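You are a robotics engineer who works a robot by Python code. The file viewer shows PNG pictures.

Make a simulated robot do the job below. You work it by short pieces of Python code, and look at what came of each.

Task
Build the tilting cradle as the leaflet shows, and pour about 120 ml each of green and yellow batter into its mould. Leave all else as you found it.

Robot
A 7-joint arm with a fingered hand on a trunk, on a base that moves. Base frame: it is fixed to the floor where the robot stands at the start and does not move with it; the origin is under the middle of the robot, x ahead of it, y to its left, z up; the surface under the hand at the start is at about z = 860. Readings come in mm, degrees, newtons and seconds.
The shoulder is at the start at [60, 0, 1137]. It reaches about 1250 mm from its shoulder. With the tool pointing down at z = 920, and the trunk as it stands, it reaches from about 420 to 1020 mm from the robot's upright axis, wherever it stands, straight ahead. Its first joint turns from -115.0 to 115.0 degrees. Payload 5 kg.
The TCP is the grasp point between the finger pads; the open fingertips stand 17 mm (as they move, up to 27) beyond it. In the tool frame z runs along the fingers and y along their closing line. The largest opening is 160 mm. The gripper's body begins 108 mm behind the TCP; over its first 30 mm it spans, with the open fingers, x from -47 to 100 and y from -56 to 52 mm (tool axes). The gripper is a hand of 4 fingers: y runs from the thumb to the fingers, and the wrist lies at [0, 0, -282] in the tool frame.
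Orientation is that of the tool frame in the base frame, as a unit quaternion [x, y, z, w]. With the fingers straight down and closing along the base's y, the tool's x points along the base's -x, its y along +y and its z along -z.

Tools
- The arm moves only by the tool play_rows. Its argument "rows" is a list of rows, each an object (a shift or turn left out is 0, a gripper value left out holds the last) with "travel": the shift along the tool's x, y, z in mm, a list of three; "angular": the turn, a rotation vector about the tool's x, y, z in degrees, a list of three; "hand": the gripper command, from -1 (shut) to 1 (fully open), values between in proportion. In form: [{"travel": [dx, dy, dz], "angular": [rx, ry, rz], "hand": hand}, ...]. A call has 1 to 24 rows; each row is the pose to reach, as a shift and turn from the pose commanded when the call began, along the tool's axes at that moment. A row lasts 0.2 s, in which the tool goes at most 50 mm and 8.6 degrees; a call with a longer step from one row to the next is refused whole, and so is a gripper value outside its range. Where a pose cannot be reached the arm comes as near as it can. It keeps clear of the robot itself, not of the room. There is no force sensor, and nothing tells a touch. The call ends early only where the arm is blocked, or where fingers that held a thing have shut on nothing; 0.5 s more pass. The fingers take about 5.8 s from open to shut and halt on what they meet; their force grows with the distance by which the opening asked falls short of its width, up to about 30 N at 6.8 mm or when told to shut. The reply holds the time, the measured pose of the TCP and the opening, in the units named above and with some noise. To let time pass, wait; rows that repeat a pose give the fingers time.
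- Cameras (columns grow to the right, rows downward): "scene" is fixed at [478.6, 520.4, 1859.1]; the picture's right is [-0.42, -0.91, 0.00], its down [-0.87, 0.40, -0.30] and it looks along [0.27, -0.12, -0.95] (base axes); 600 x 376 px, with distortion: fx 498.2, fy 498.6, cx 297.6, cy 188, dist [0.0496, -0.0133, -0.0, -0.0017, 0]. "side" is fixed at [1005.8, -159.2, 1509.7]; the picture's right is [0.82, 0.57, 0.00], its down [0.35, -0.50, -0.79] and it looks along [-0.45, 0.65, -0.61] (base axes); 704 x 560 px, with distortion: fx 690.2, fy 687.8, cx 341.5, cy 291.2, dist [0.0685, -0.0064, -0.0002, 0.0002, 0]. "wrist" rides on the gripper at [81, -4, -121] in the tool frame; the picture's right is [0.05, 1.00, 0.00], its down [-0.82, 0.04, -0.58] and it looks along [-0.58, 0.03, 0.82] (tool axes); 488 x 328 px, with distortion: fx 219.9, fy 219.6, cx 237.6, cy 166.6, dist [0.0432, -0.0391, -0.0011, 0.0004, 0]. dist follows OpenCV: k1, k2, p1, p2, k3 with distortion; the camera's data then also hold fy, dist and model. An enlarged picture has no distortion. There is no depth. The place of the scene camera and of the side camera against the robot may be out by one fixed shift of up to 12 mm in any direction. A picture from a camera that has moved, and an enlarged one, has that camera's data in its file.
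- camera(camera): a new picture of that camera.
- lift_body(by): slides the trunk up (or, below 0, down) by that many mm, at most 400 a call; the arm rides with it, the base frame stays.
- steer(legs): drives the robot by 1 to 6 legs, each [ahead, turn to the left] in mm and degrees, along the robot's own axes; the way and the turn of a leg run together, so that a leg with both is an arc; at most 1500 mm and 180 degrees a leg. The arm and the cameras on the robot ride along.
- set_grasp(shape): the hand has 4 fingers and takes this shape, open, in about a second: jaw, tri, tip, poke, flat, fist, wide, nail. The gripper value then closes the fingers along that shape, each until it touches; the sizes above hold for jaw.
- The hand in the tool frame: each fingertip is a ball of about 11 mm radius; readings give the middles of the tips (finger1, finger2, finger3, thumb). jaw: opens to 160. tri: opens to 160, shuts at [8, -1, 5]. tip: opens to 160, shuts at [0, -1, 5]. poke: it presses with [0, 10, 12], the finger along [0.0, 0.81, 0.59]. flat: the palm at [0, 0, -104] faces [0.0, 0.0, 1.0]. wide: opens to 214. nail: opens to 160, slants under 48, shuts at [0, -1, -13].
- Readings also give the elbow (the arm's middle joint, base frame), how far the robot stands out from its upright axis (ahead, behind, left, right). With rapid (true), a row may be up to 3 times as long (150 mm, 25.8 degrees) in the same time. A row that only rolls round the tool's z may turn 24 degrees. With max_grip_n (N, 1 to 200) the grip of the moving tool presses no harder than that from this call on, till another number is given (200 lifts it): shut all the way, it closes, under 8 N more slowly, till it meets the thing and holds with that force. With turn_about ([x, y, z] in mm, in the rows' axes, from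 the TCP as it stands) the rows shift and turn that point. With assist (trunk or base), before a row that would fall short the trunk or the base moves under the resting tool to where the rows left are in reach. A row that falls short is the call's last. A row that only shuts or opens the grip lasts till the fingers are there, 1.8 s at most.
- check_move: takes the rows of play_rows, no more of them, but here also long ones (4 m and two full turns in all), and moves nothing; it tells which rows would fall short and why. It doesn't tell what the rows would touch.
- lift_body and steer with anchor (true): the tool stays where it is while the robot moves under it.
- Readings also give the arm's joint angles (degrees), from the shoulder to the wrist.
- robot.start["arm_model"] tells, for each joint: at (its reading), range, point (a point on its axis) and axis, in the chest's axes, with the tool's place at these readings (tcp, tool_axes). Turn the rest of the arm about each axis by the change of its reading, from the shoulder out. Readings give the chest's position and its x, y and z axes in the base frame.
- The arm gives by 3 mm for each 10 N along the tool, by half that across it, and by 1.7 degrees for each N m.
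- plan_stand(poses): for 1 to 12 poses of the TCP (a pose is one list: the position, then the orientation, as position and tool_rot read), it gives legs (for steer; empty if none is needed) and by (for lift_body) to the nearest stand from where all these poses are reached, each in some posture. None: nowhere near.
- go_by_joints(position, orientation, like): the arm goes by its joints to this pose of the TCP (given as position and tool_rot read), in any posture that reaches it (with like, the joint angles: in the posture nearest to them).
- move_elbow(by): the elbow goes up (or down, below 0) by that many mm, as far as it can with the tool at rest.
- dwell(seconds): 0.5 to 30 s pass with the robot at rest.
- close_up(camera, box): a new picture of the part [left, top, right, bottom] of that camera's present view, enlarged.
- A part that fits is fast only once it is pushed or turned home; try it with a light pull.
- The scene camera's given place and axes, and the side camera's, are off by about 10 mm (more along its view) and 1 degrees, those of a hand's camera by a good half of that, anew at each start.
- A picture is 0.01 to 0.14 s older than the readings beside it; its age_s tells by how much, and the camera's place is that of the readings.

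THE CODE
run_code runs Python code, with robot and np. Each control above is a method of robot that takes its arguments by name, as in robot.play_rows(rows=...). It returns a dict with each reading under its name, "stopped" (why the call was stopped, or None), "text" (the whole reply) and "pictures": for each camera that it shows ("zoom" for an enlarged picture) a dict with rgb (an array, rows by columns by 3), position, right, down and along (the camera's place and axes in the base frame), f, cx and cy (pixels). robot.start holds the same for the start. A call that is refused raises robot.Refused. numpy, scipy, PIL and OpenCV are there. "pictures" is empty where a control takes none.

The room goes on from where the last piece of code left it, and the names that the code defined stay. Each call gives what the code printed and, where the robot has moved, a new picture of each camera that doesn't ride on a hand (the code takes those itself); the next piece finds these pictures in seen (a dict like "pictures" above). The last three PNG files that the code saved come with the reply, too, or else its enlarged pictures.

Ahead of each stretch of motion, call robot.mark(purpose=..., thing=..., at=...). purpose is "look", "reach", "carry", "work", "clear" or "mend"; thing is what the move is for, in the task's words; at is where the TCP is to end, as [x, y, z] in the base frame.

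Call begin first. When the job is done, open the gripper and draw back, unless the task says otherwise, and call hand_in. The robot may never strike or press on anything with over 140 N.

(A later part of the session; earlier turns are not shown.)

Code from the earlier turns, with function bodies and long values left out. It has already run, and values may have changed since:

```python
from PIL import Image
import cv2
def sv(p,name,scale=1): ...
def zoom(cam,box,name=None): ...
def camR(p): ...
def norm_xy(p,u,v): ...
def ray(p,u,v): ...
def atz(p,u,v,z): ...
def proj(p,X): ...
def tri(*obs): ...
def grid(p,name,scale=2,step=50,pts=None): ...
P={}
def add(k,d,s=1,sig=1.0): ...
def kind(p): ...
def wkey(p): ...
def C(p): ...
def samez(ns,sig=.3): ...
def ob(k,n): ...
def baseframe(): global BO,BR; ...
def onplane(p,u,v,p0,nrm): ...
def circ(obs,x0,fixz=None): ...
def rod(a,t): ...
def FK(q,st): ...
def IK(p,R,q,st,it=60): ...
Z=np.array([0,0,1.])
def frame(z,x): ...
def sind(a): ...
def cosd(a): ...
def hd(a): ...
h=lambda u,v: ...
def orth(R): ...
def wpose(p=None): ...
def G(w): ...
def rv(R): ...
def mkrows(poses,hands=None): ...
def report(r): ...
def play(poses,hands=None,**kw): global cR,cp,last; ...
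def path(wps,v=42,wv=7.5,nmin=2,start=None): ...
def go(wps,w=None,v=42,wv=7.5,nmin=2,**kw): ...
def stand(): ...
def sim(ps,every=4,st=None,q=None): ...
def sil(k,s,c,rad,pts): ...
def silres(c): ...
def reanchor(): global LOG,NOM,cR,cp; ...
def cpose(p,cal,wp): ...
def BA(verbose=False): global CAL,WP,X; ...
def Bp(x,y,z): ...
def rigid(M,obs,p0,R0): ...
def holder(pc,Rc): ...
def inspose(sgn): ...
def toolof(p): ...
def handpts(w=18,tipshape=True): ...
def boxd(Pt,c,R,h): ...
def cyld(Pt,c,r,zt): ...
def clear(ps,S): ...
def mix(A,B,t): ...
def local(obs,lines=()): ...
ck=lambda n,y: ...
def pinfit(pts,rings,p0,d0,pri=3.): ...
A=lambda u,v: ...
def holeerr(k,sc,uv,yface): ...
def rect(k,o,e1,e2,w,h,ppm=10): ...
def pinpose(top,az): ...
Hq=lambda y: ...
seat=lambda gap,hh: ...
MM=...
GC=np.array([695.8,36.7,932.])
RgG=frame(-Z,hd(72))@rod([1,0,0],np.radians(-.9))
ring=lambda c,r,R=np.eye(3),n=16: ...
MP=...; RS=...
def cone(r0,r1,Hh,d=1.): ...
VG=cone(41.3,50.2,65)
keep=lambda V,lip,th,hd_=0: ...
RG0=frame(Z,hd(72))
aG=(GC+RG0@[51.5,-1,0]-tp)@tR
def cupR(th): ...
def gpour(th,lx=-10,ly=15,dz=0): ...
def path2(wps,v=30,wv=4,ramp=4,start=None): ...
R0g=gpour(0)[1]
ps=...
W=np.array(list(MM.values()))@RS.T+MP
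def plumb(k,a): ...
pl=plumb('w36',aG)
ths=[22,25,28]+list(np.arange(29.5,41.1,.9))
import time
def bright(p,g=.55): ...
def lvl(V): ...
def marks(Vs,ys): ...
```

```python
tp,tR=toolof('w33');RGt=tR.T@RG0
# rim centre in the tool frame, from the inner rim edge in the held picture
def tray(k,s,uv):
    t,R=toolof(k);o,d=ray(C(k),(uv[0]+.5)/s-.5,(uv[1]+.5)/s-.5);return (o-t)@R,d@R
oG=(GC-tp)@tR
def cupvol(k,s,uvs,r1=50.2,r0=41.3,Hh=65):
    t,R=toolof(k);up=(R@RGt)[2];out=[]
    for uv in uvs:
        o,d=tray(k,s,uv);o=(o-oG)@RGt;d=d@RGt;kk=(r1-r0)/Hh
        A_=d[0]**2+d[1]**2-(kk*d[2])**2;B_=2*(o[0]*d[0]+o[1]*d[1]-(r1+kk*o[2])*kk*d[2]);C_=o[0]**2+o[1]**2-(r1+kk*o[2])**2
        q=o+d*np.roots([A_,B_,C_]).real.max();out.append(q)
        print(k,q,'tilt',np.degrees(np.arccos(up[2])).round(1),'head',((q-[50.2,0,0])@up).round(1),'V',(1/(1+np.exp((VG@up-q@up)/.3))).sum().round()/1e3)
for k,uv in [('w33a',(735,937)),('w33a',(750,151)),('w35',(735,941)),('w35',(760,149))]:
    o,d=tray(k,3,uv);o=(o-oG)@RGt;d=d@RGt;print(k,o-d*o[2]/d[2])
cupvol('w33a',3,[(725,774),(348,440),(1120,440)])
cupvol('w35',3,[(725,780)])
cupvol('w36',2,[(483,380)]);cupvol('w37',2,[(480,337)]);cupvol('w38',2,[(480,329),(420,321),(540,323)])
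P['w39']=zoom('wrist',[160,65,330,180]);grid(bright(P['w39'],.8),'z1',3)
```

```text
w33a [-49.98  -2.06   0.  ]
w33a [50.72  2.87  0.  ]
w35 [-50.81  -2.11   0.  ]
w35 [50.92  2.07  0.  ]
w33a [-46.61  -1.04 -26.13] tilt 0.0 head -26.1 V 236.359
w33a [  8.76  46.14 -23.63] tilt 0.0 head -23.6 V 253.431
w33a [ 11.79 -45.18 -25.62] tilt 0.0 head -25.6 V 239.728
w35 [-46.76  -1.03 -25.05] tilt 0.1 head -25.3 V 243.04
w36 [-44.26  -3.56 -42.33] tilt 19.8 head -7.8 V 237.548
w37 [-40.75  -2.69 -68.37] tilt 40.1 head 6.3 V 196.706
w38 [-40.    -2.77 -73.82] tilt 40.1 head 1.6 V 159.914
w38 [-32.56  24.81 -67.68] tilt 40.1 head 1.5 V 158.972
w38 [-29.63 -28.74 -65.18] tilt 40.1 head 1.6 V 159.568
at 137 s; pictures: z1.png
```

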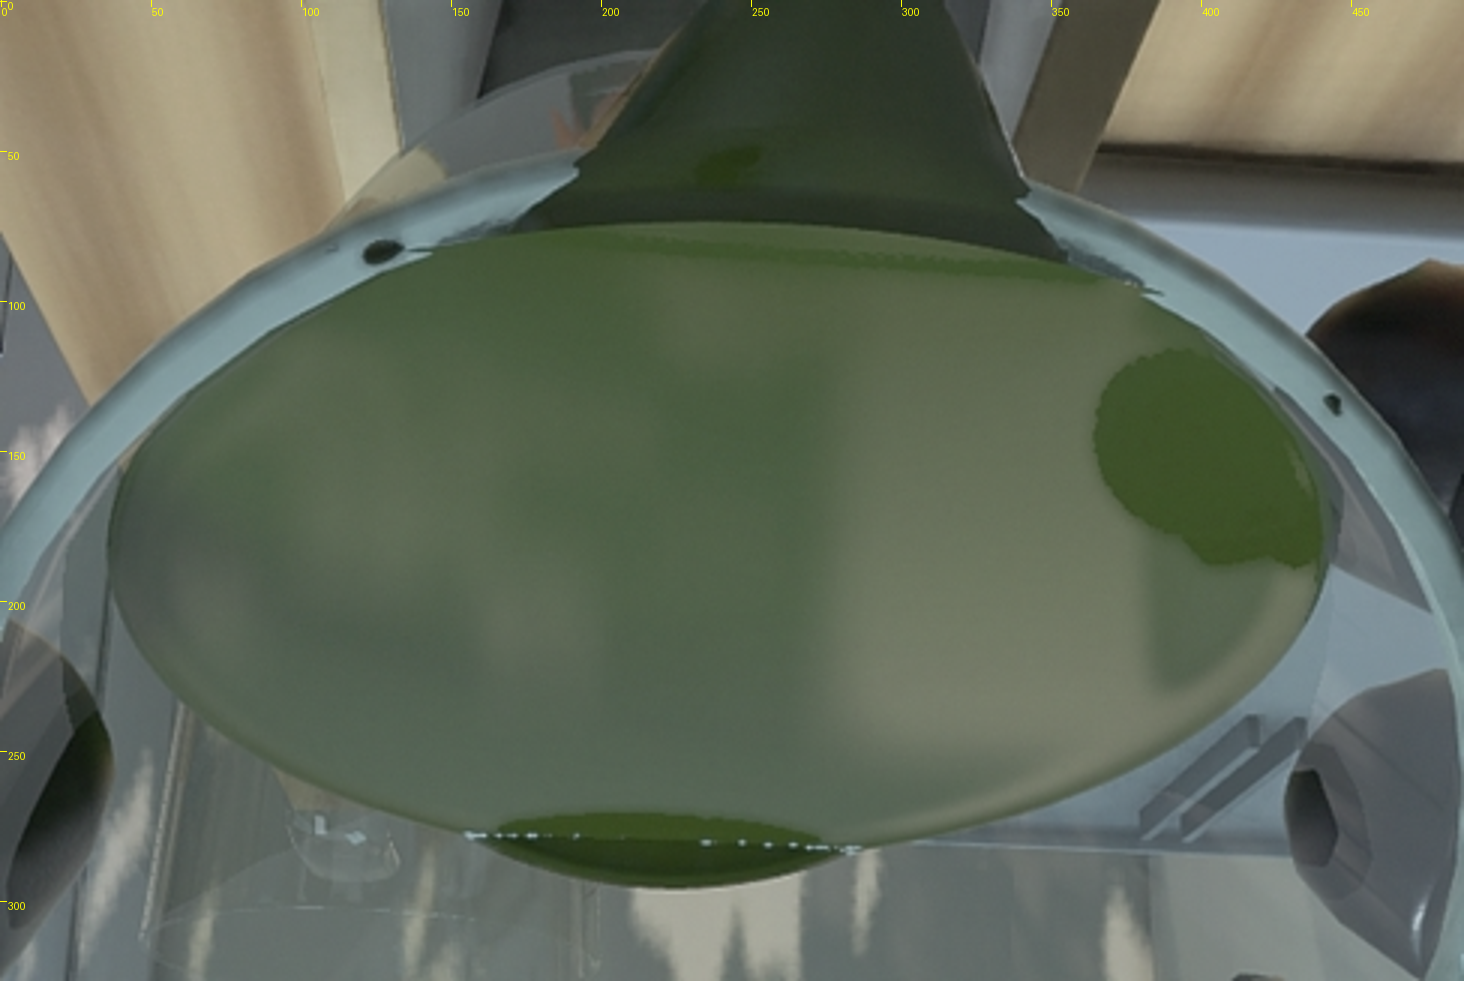

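```python
cupvol('w39',3,[(680,887)])
HG=68.4;VG=cone(40.85,50.2,HG)
def cupvol2(k,s,uvs):
    t,R=toolof(k);up=(R@RGt)[2]
    for uv in uvs:
        o,d=tray(k,s,uv);o=(o-oG)@RGt;d=d@RGt;q=o+d*(-HG-o[2])/d[2]
        print(k,q,'tilt',np.degrees(np.arccos(up[2])).round(1),'head',((q-[50.2,0,0])@up).round(1),'V',(1/(1+np.exp((VG@up-q@up)/.3))).sum().round()/1e3)
cupvol('w33a',3,[(725,774)]);cupvol('w36',2,[(483,380)])
cupvol2('w39',3,[(670,841),(470,834),(858,851)]);cupvol('w39',3,[(300,775),(1050,800)])
print([(t,round(keep(VG,(50.2,0),t,1.3))) for t in range(40,54)])
P['w40']=zoom('wrist',[170,0,330,108]);grid(bright(P['w40'],.7),'z1',2)
P['sd40']=zoom('side',[400,190,518,284]);grid(bright(P['sd40']),'z2',2,pts=proj(C('sd38'),marks([0,60,120,180],[-10,30])))
```

```text
w39 [-40.92  -1.7  -67.55] tilt 40.1 head 7.0 V 202.453
w33a [-46.61  -1.04 -26.13] tilt 0.0 head -26.1 V 254.4
w36 [-44.26  -3.56 -42.33] tilt 19.8 head -7.8 V 255.698
w39 [-35.55  -0.35 -68.4 ] tilt 40.1 head 2.9 V 187.188
w39 [-35.57  20.84 -68.4 ] tilt 40.1 head 2.9 V 187.12
w39 [-35.97 -20.49 -68.4 ] tilt 40.1 head 3.2 V 189.575
w39 [-21.8   36.3  -57.37] tilt 40.1 head 2.4 V 183.543
w39 [-21.28 -36.66 -57.07] tilt 40.1 head 2.4 V 183.328
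[(40, 175), (41, 167), (42, 160), (43, 152), (44, 145), (45, 137), (46, 131), (47, 125), (48, 119), (49, 113), (50, 107), (51, 101), (52, 96), (53, 91)]
at 141 s; pictures: z1.png, z2.png
```

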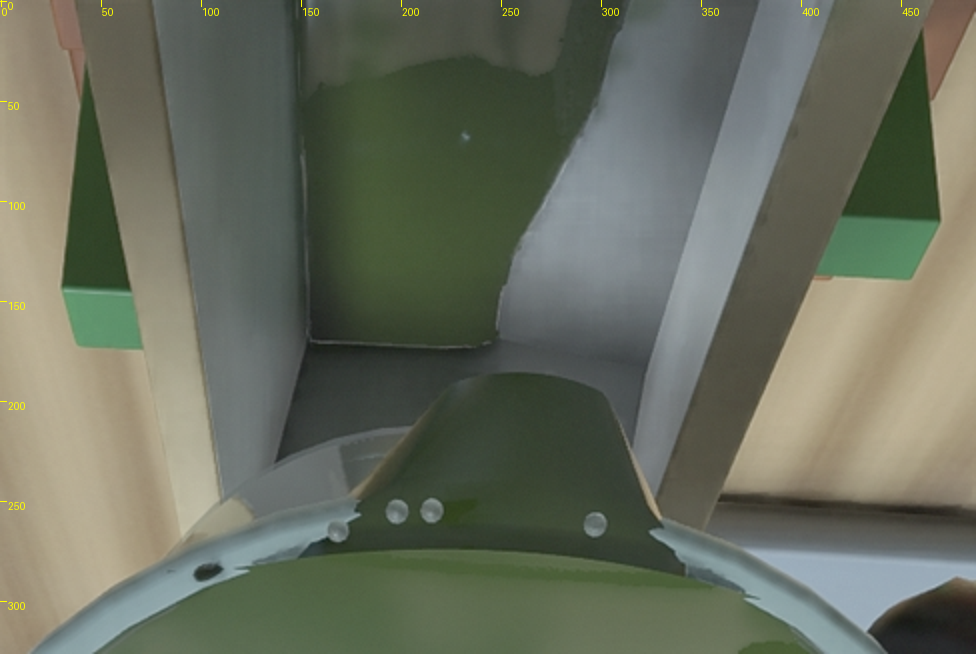

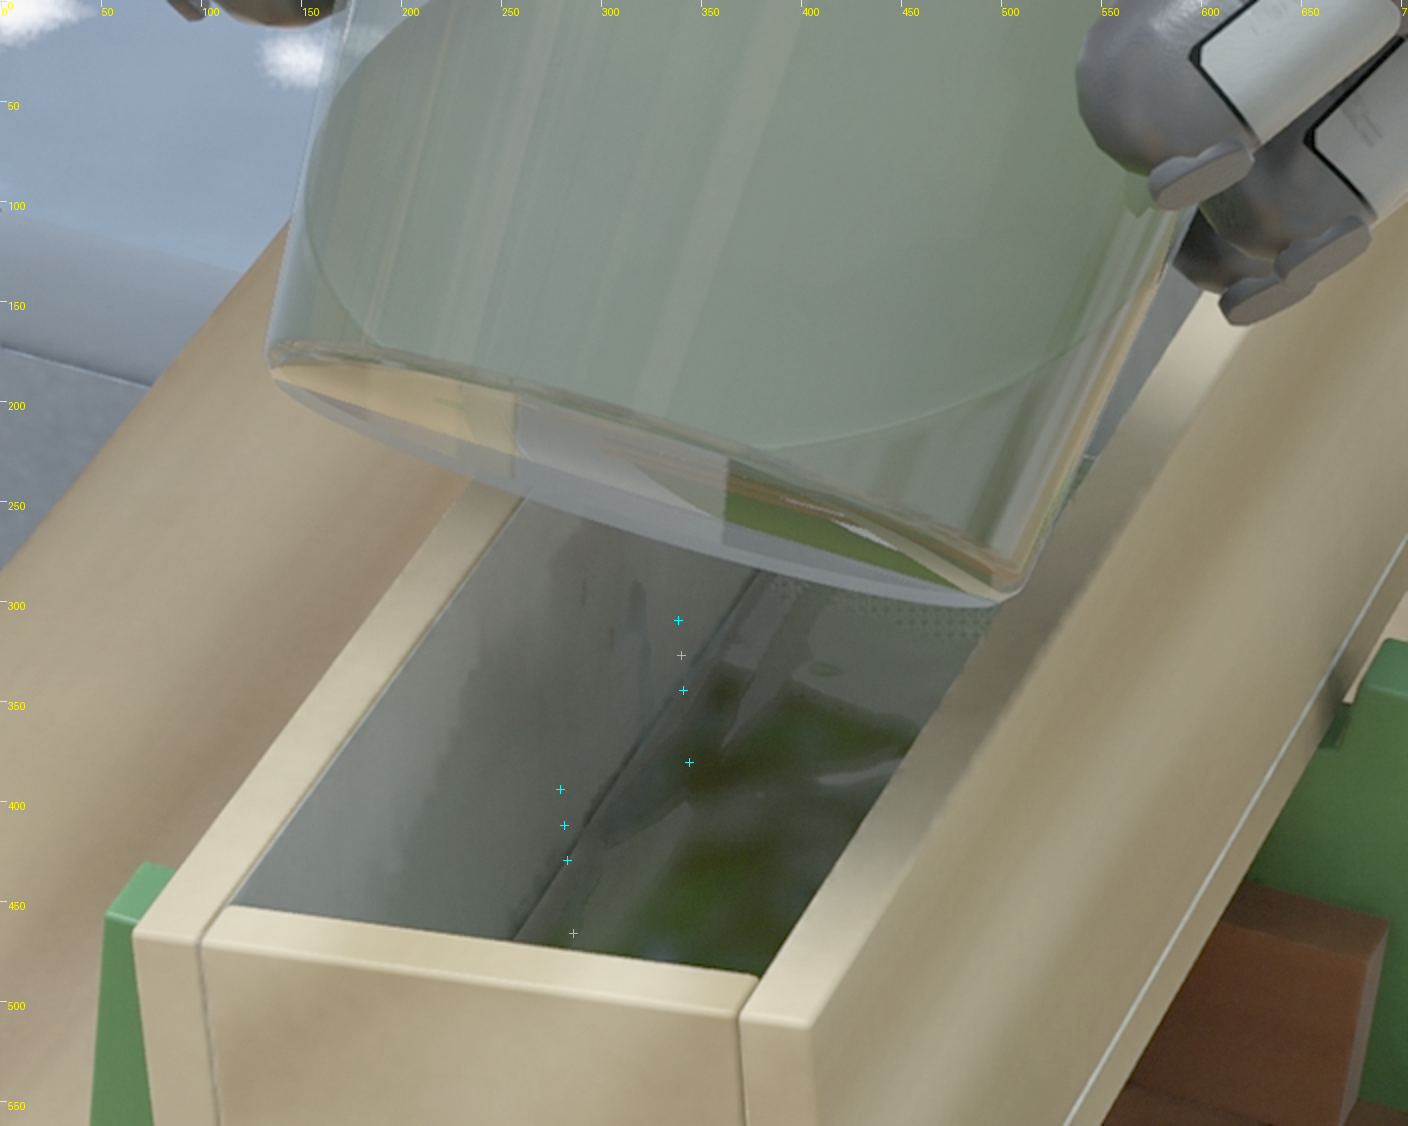

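```python
play([gpour(t,lx=-11,dz=-3) for t in np.linspace(40.9,47,18)])
time.sleep(3)
P['w41']=zoom('wrist',[160,65,330,180]);grid(bright(P['w41'],.8),'z1',3)
P['w41b']=zoom('wrist',[170,0,330,108]);grid(bright(P['w41b'],.7),'z3',2,pts=proj(C('w41b'),marks([0,60,120,180],[-101.8])))
P['sd41']=zoom('side',[400,190,518,284]);grid(bright(P['sd41']),'z2',2,pts=proj(C('sd38'),marks([0,60,120,180],[-10,30,70])))
```

```text
t 147.9 stop None cmd [ 689.77  563.33 1067.13] read-cmd [-0.07 -0.03  0.37] [0.17 0.21 0.1 ] cam-cmd [-0.16  0.05  1.  ] [0.19 0.26 0.25]
  w 82.8 tips [[30.8, 46.0, 6.0], [-0.2, 55.2, 6.7], [-29.1, 46.1, 5.5], [-0.1, -57.0, 4.0]] q [-16.4, 41.3, -27.3, 88.0, -20.5, 82.3, 41.1] chest z 1136.9
at 152 s; pictures: scene, side, z1.png, z3.png, z2.png
```

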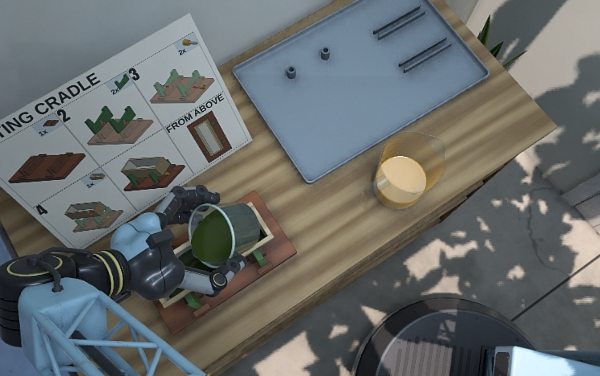

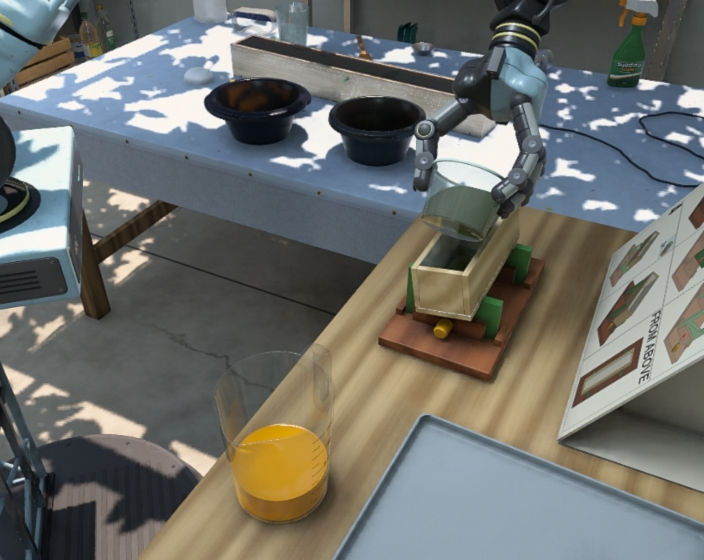

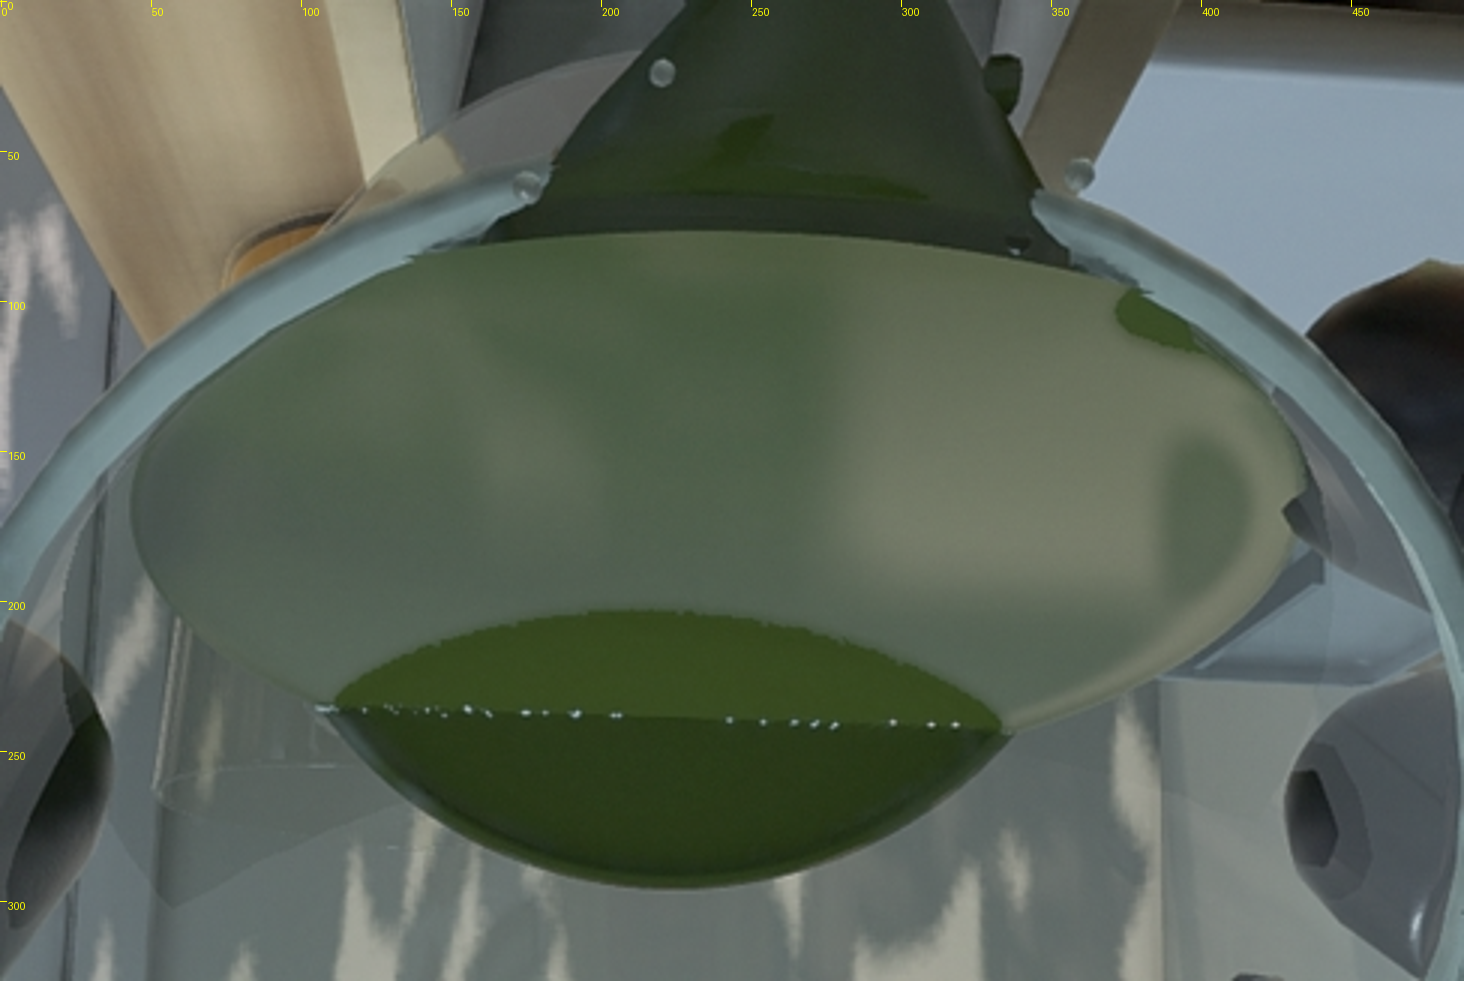

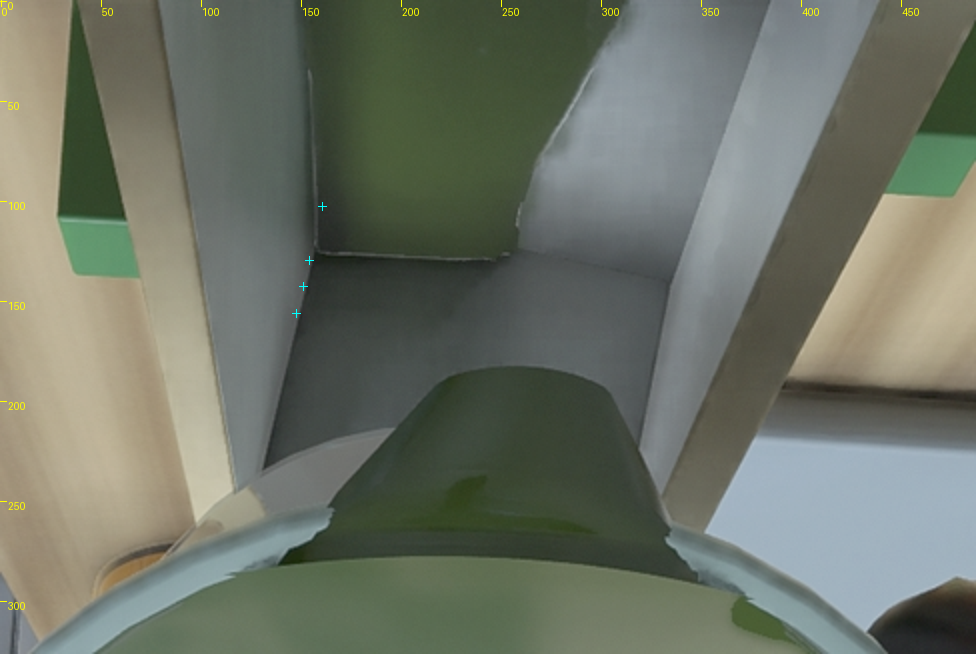

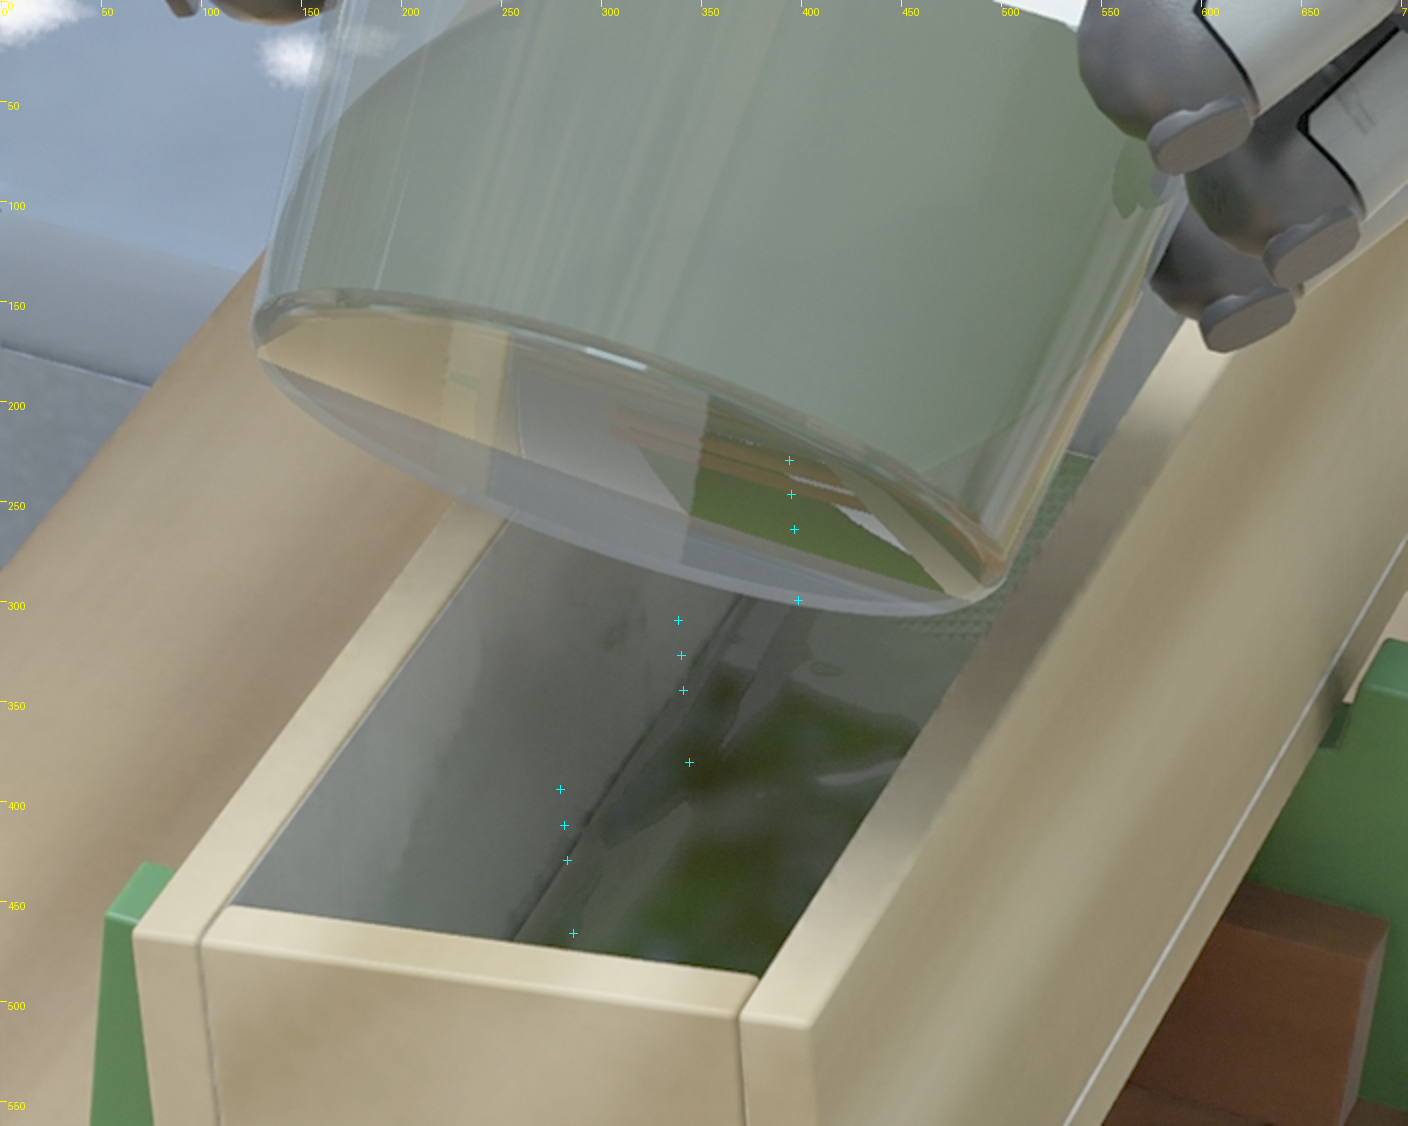

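```python
cupvol2('w41',3,[(670,718),(330,709),(1005,729)]);cupvol('w41',3,[(230,648),(1150,683)])
P['sc42']=zoom('scene',[125,185,305,335]);grid(bright(P['sc42'],.8),'z3',2)
P['sd42']=zoom('side',[360,150,600,385]);grid(bright(P['sd42'],.7),'z2',2,pts=proj(C('sd42'),marks([0,60,120,180],[-10,30])))
P['w42']=robot.camera(camera='wrist')['pictures']['wrist'];grid(bright(P['w42'],.8),'z1',2)
```

```text
w41 [-20.39   0.47 -68.4 ] tilt 46.5 head 4.1 V 148.979
w41 [-20.88  34.82 -68.4 ] tilt 46.5 head 4.5 V 151.652
w41 [-20.16 -33.86 -68.4 ] tilt 46.5 head 3.9 V 147.687
w41 [ -7.73  41.74 -56.6 ] tilt 46.5 head 3.1 V 141.157
w41 [ -5.67 -42.54 -53.22] tilt 46.5 head 3.9 V 147.22
at 157 s; pictures: z3.png, z2.png, z1.png
```

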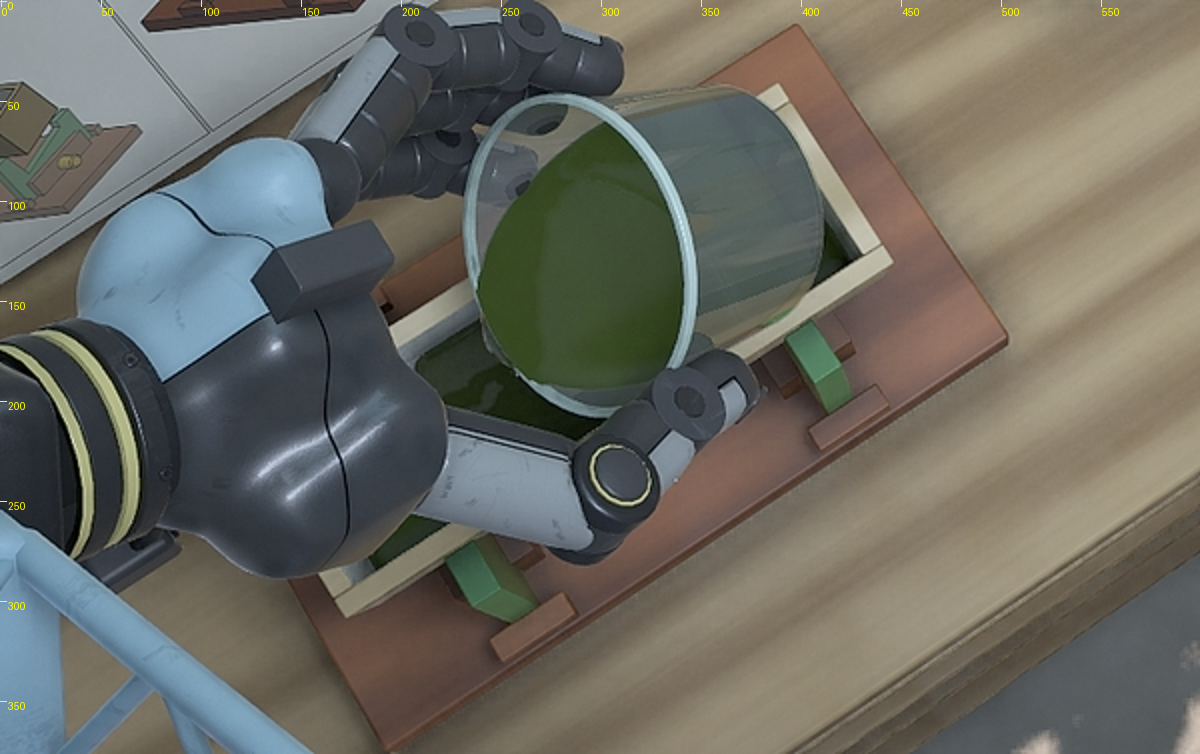

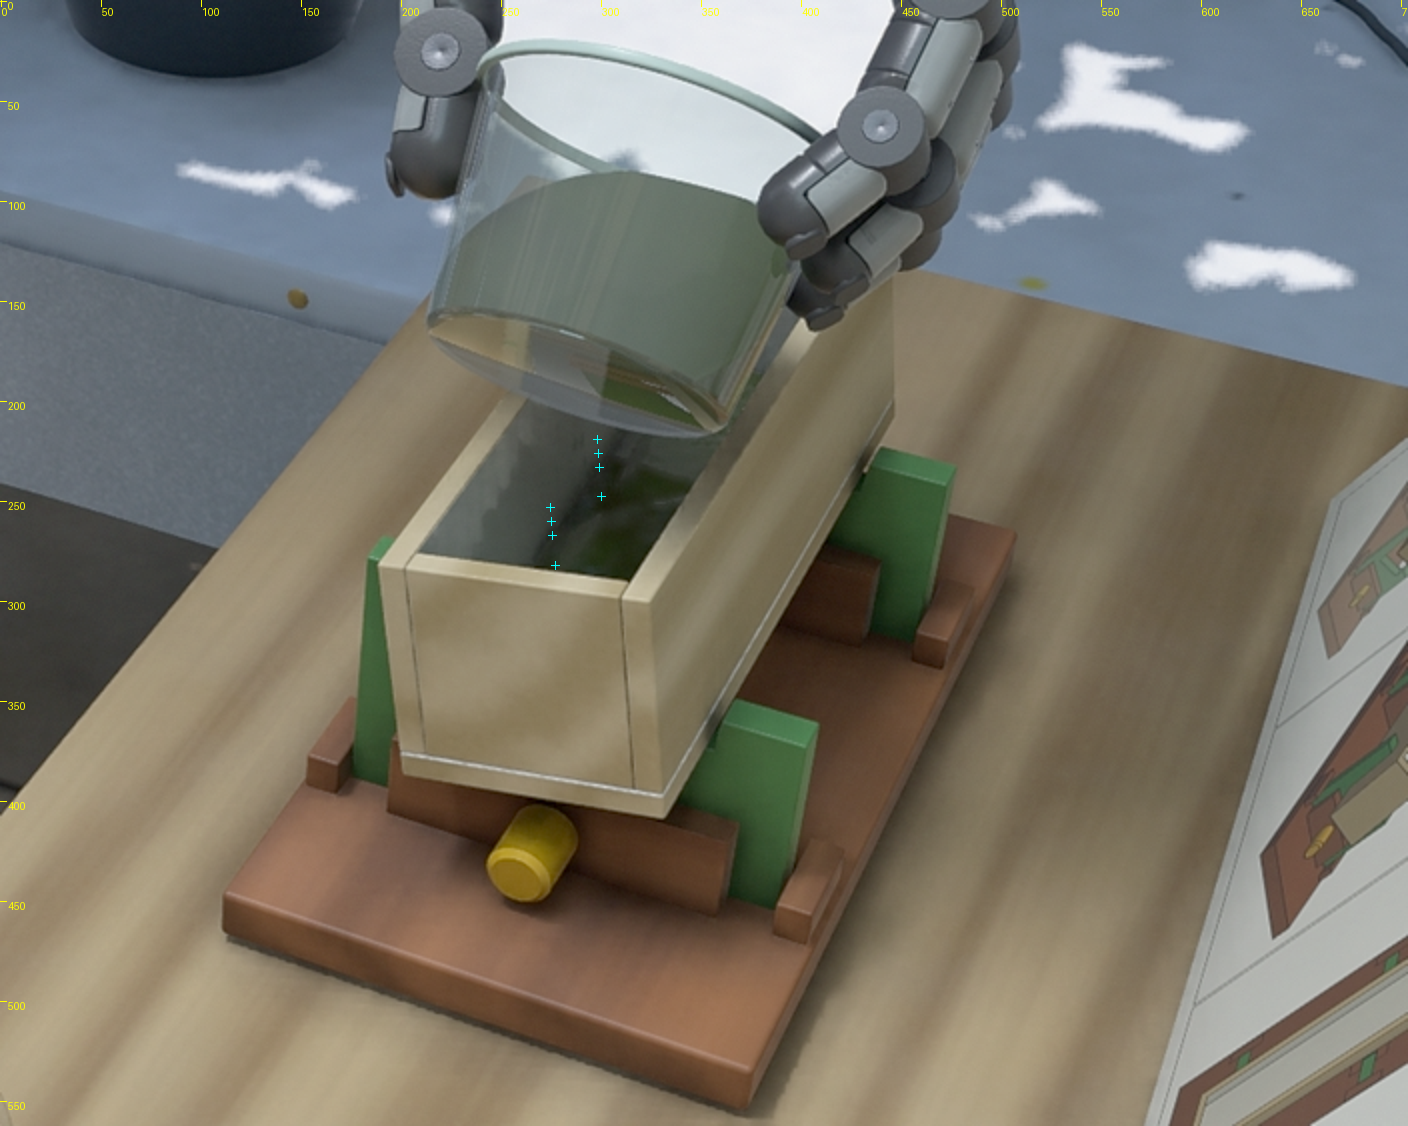

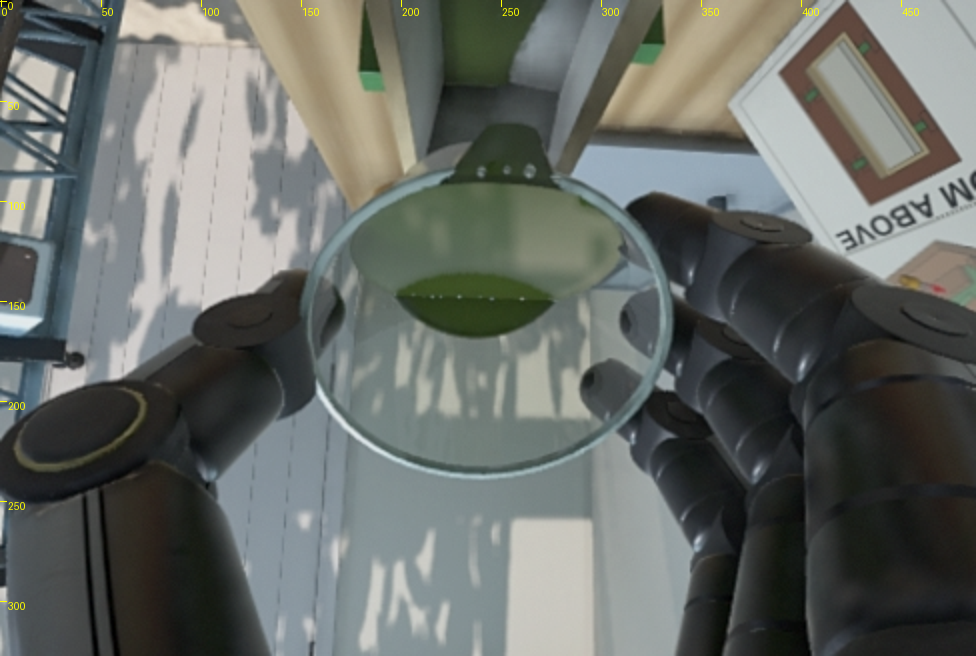

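```python
P['w43']=zoom('wrist',[160,65,330,180]);grid(bright(P['w43'],.8),'z1',3)
P['sd43']=zoom('side',[400,190,518,284])
P['w43b']=zoom('wrist',[170,0,330,108]);grid(bright(P['w43b'],.7),'z3',2,pts=proj(C('w43b'),marks([0,60,120,180],[-101.8])))
ims=[cv2.resize(np.clip(P[k]['rgb'][270:490,220:520].astype(float)*3,0,255).astype(np.uint8),None,fx=2.2,fy=2.2,interpolation=cv2.INTER_CUBIC) for k in ['sd38','sd40','sd41','sd43']]
Image.fromarray(np.vstack([np.hstack(ims[:2]),np.hstack(ims[2:])])).save('z2.png')
```

```text
at 160 s; pictures: z1.png, z3.png, z2.png
```

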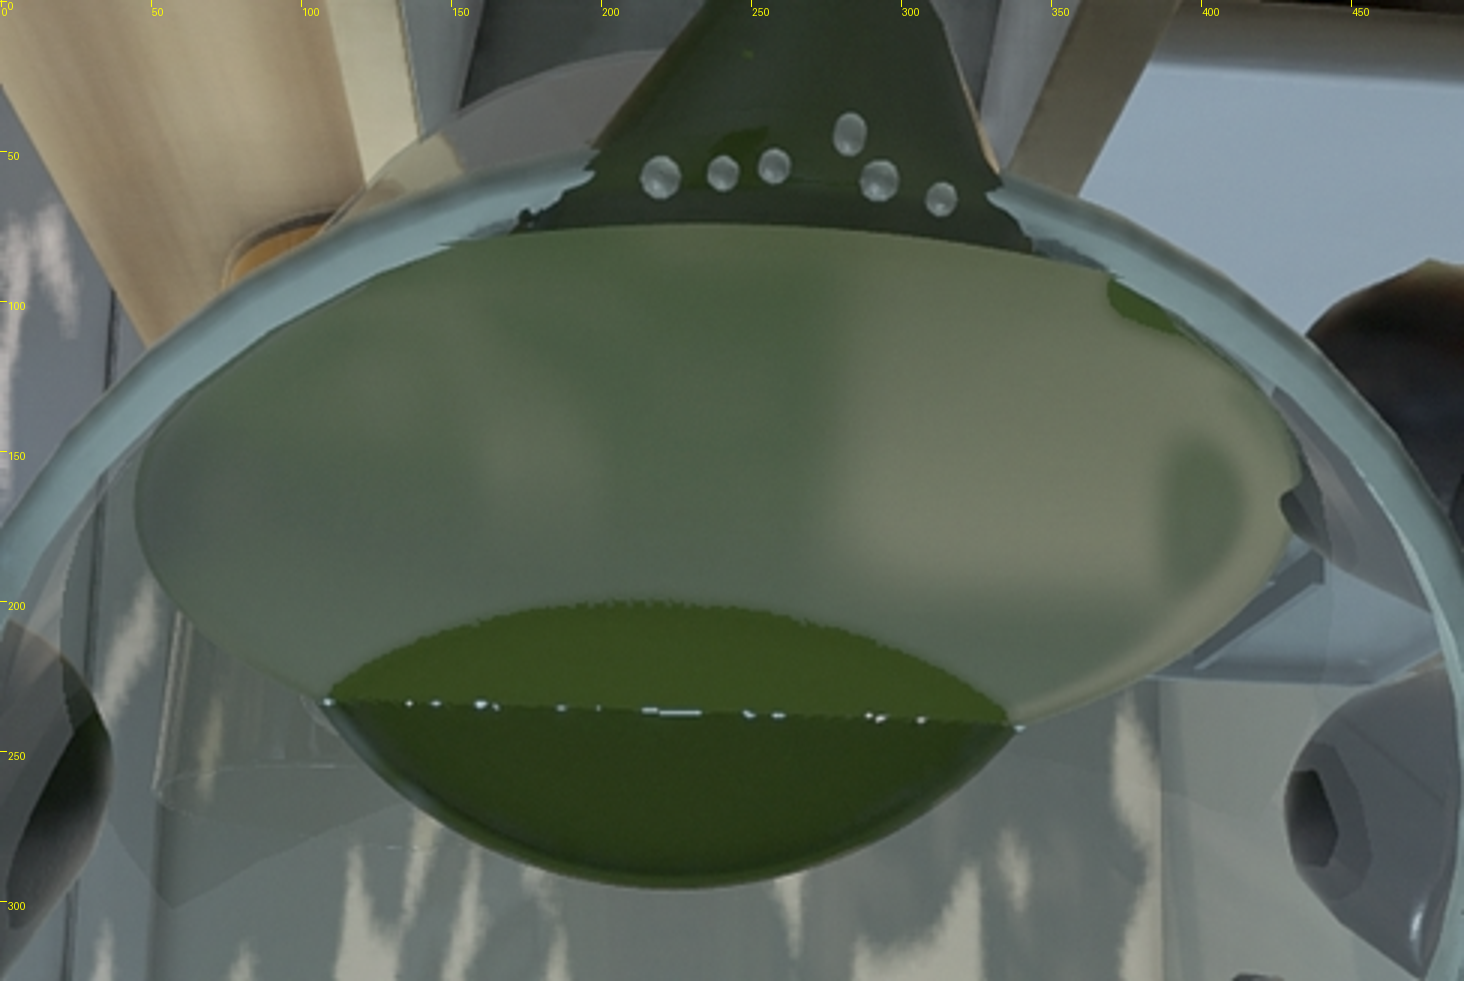

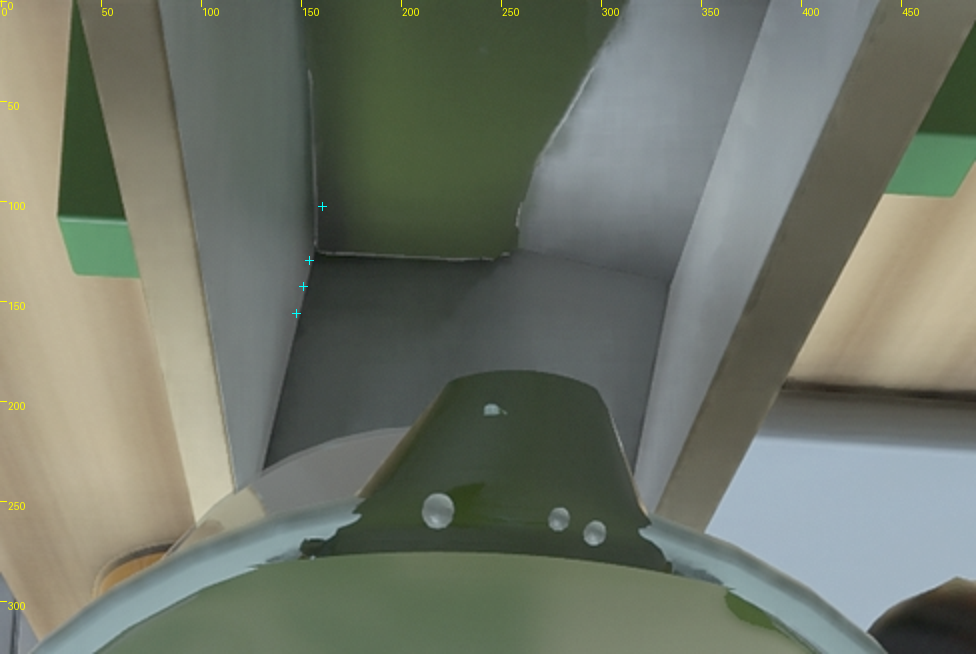

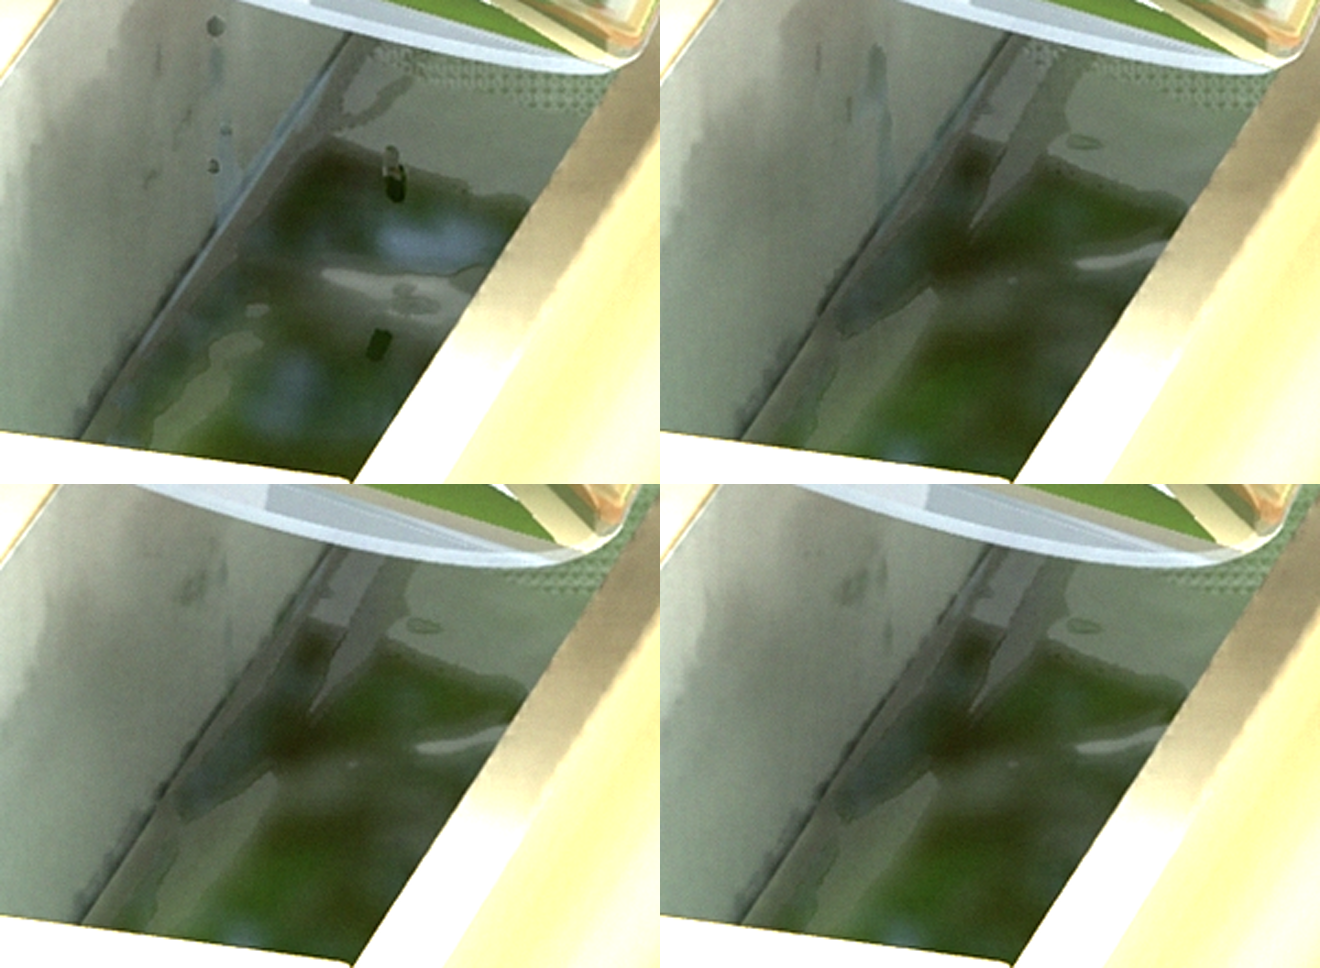

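```python
cupvol2('w43',3,[(670,712)]);cupvol('w43',3,[(230,640),(1150,675)])
play([gpour(t,lx=-11,dz=-3) for t in [48,48.5,48.7]])
time.sleep(2.5)
P['w44']=zoom('wrist',[160,65,330,180])
play([gpour(t,lx=-11,ly=y,dz=z) for t,y,z in [(46,15,-3),(41,15,-2),(35,17,-1),(28,21,0),(21,27,2),(14,33,4),(8,38,6),(3,41,7),(0,42,8)]])
time.sleep(2)
P['w45']=zoom('wrist',[130,60,350,245]);grid(bright(P['w45'],.8),'z1',3)
P['sd45']=zoom('side',[400,190,518,284]);grid(bright(P['sd45']),'z2',2,pts=proj(C('sd38'),marks([0,60,120,180],[-10,30,70])))
P['sc45']=zoom('scene',[125,185,305,335]);grid(bright(P['sc45'],.8),'z3',2)
```

```text
w43 [-19.69   0.5  -68.4 ] tilt 46.5 head 3.6 V 145.166
w43 [ -7.16  41.78 -57.07] tilt 46.5 head 2.3 V 135.737
w43 [ -5.12 -42.54 -53.72] tilt 46.5 head 3.1 V 141.679
t 164.4 stop None cmd [ 689.67  564.11 1066.75] read-cmd [-0.67 -0.31  1.15] [0.43 0.04 0.22] cam-cmd [-0.75  1.06  1.41] [0.39 0.1  0.15]
  w 82.8 tips [[30.8, 46.0, 6.0], [-0.2, 55.2, 6.7], [-29.1, 46.1, 5.5], [-0.1, -57.0, 4.0]] q [-16.8, 42.1, -27.6, 87.5, -21.1, 83.2, 41.5] chest z 1136.9
t 169.3 stop None cmd [ 686.79  585.56 1065.54] read-cmd [-1.49 -0.06 -1.04] [-0.14 -0.    0.22] cam-cmd [-0.1   1.23 -0.49] [-0.07  0.08  0.18]
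  w 82.8 tips [[30.8, 46.0, 6.0], [-0.2, 55.2, 6.7], [-29.1, 46.1, 5.5], [-0.1, -57.0, 4.0]] q [0.9, 23.9, -17.0, 102.4, 7.8, 54.2, 21.9] chest z 1136.9
at 170 s; pictures: scene, side, z1.png, z2.png, z3.png
```

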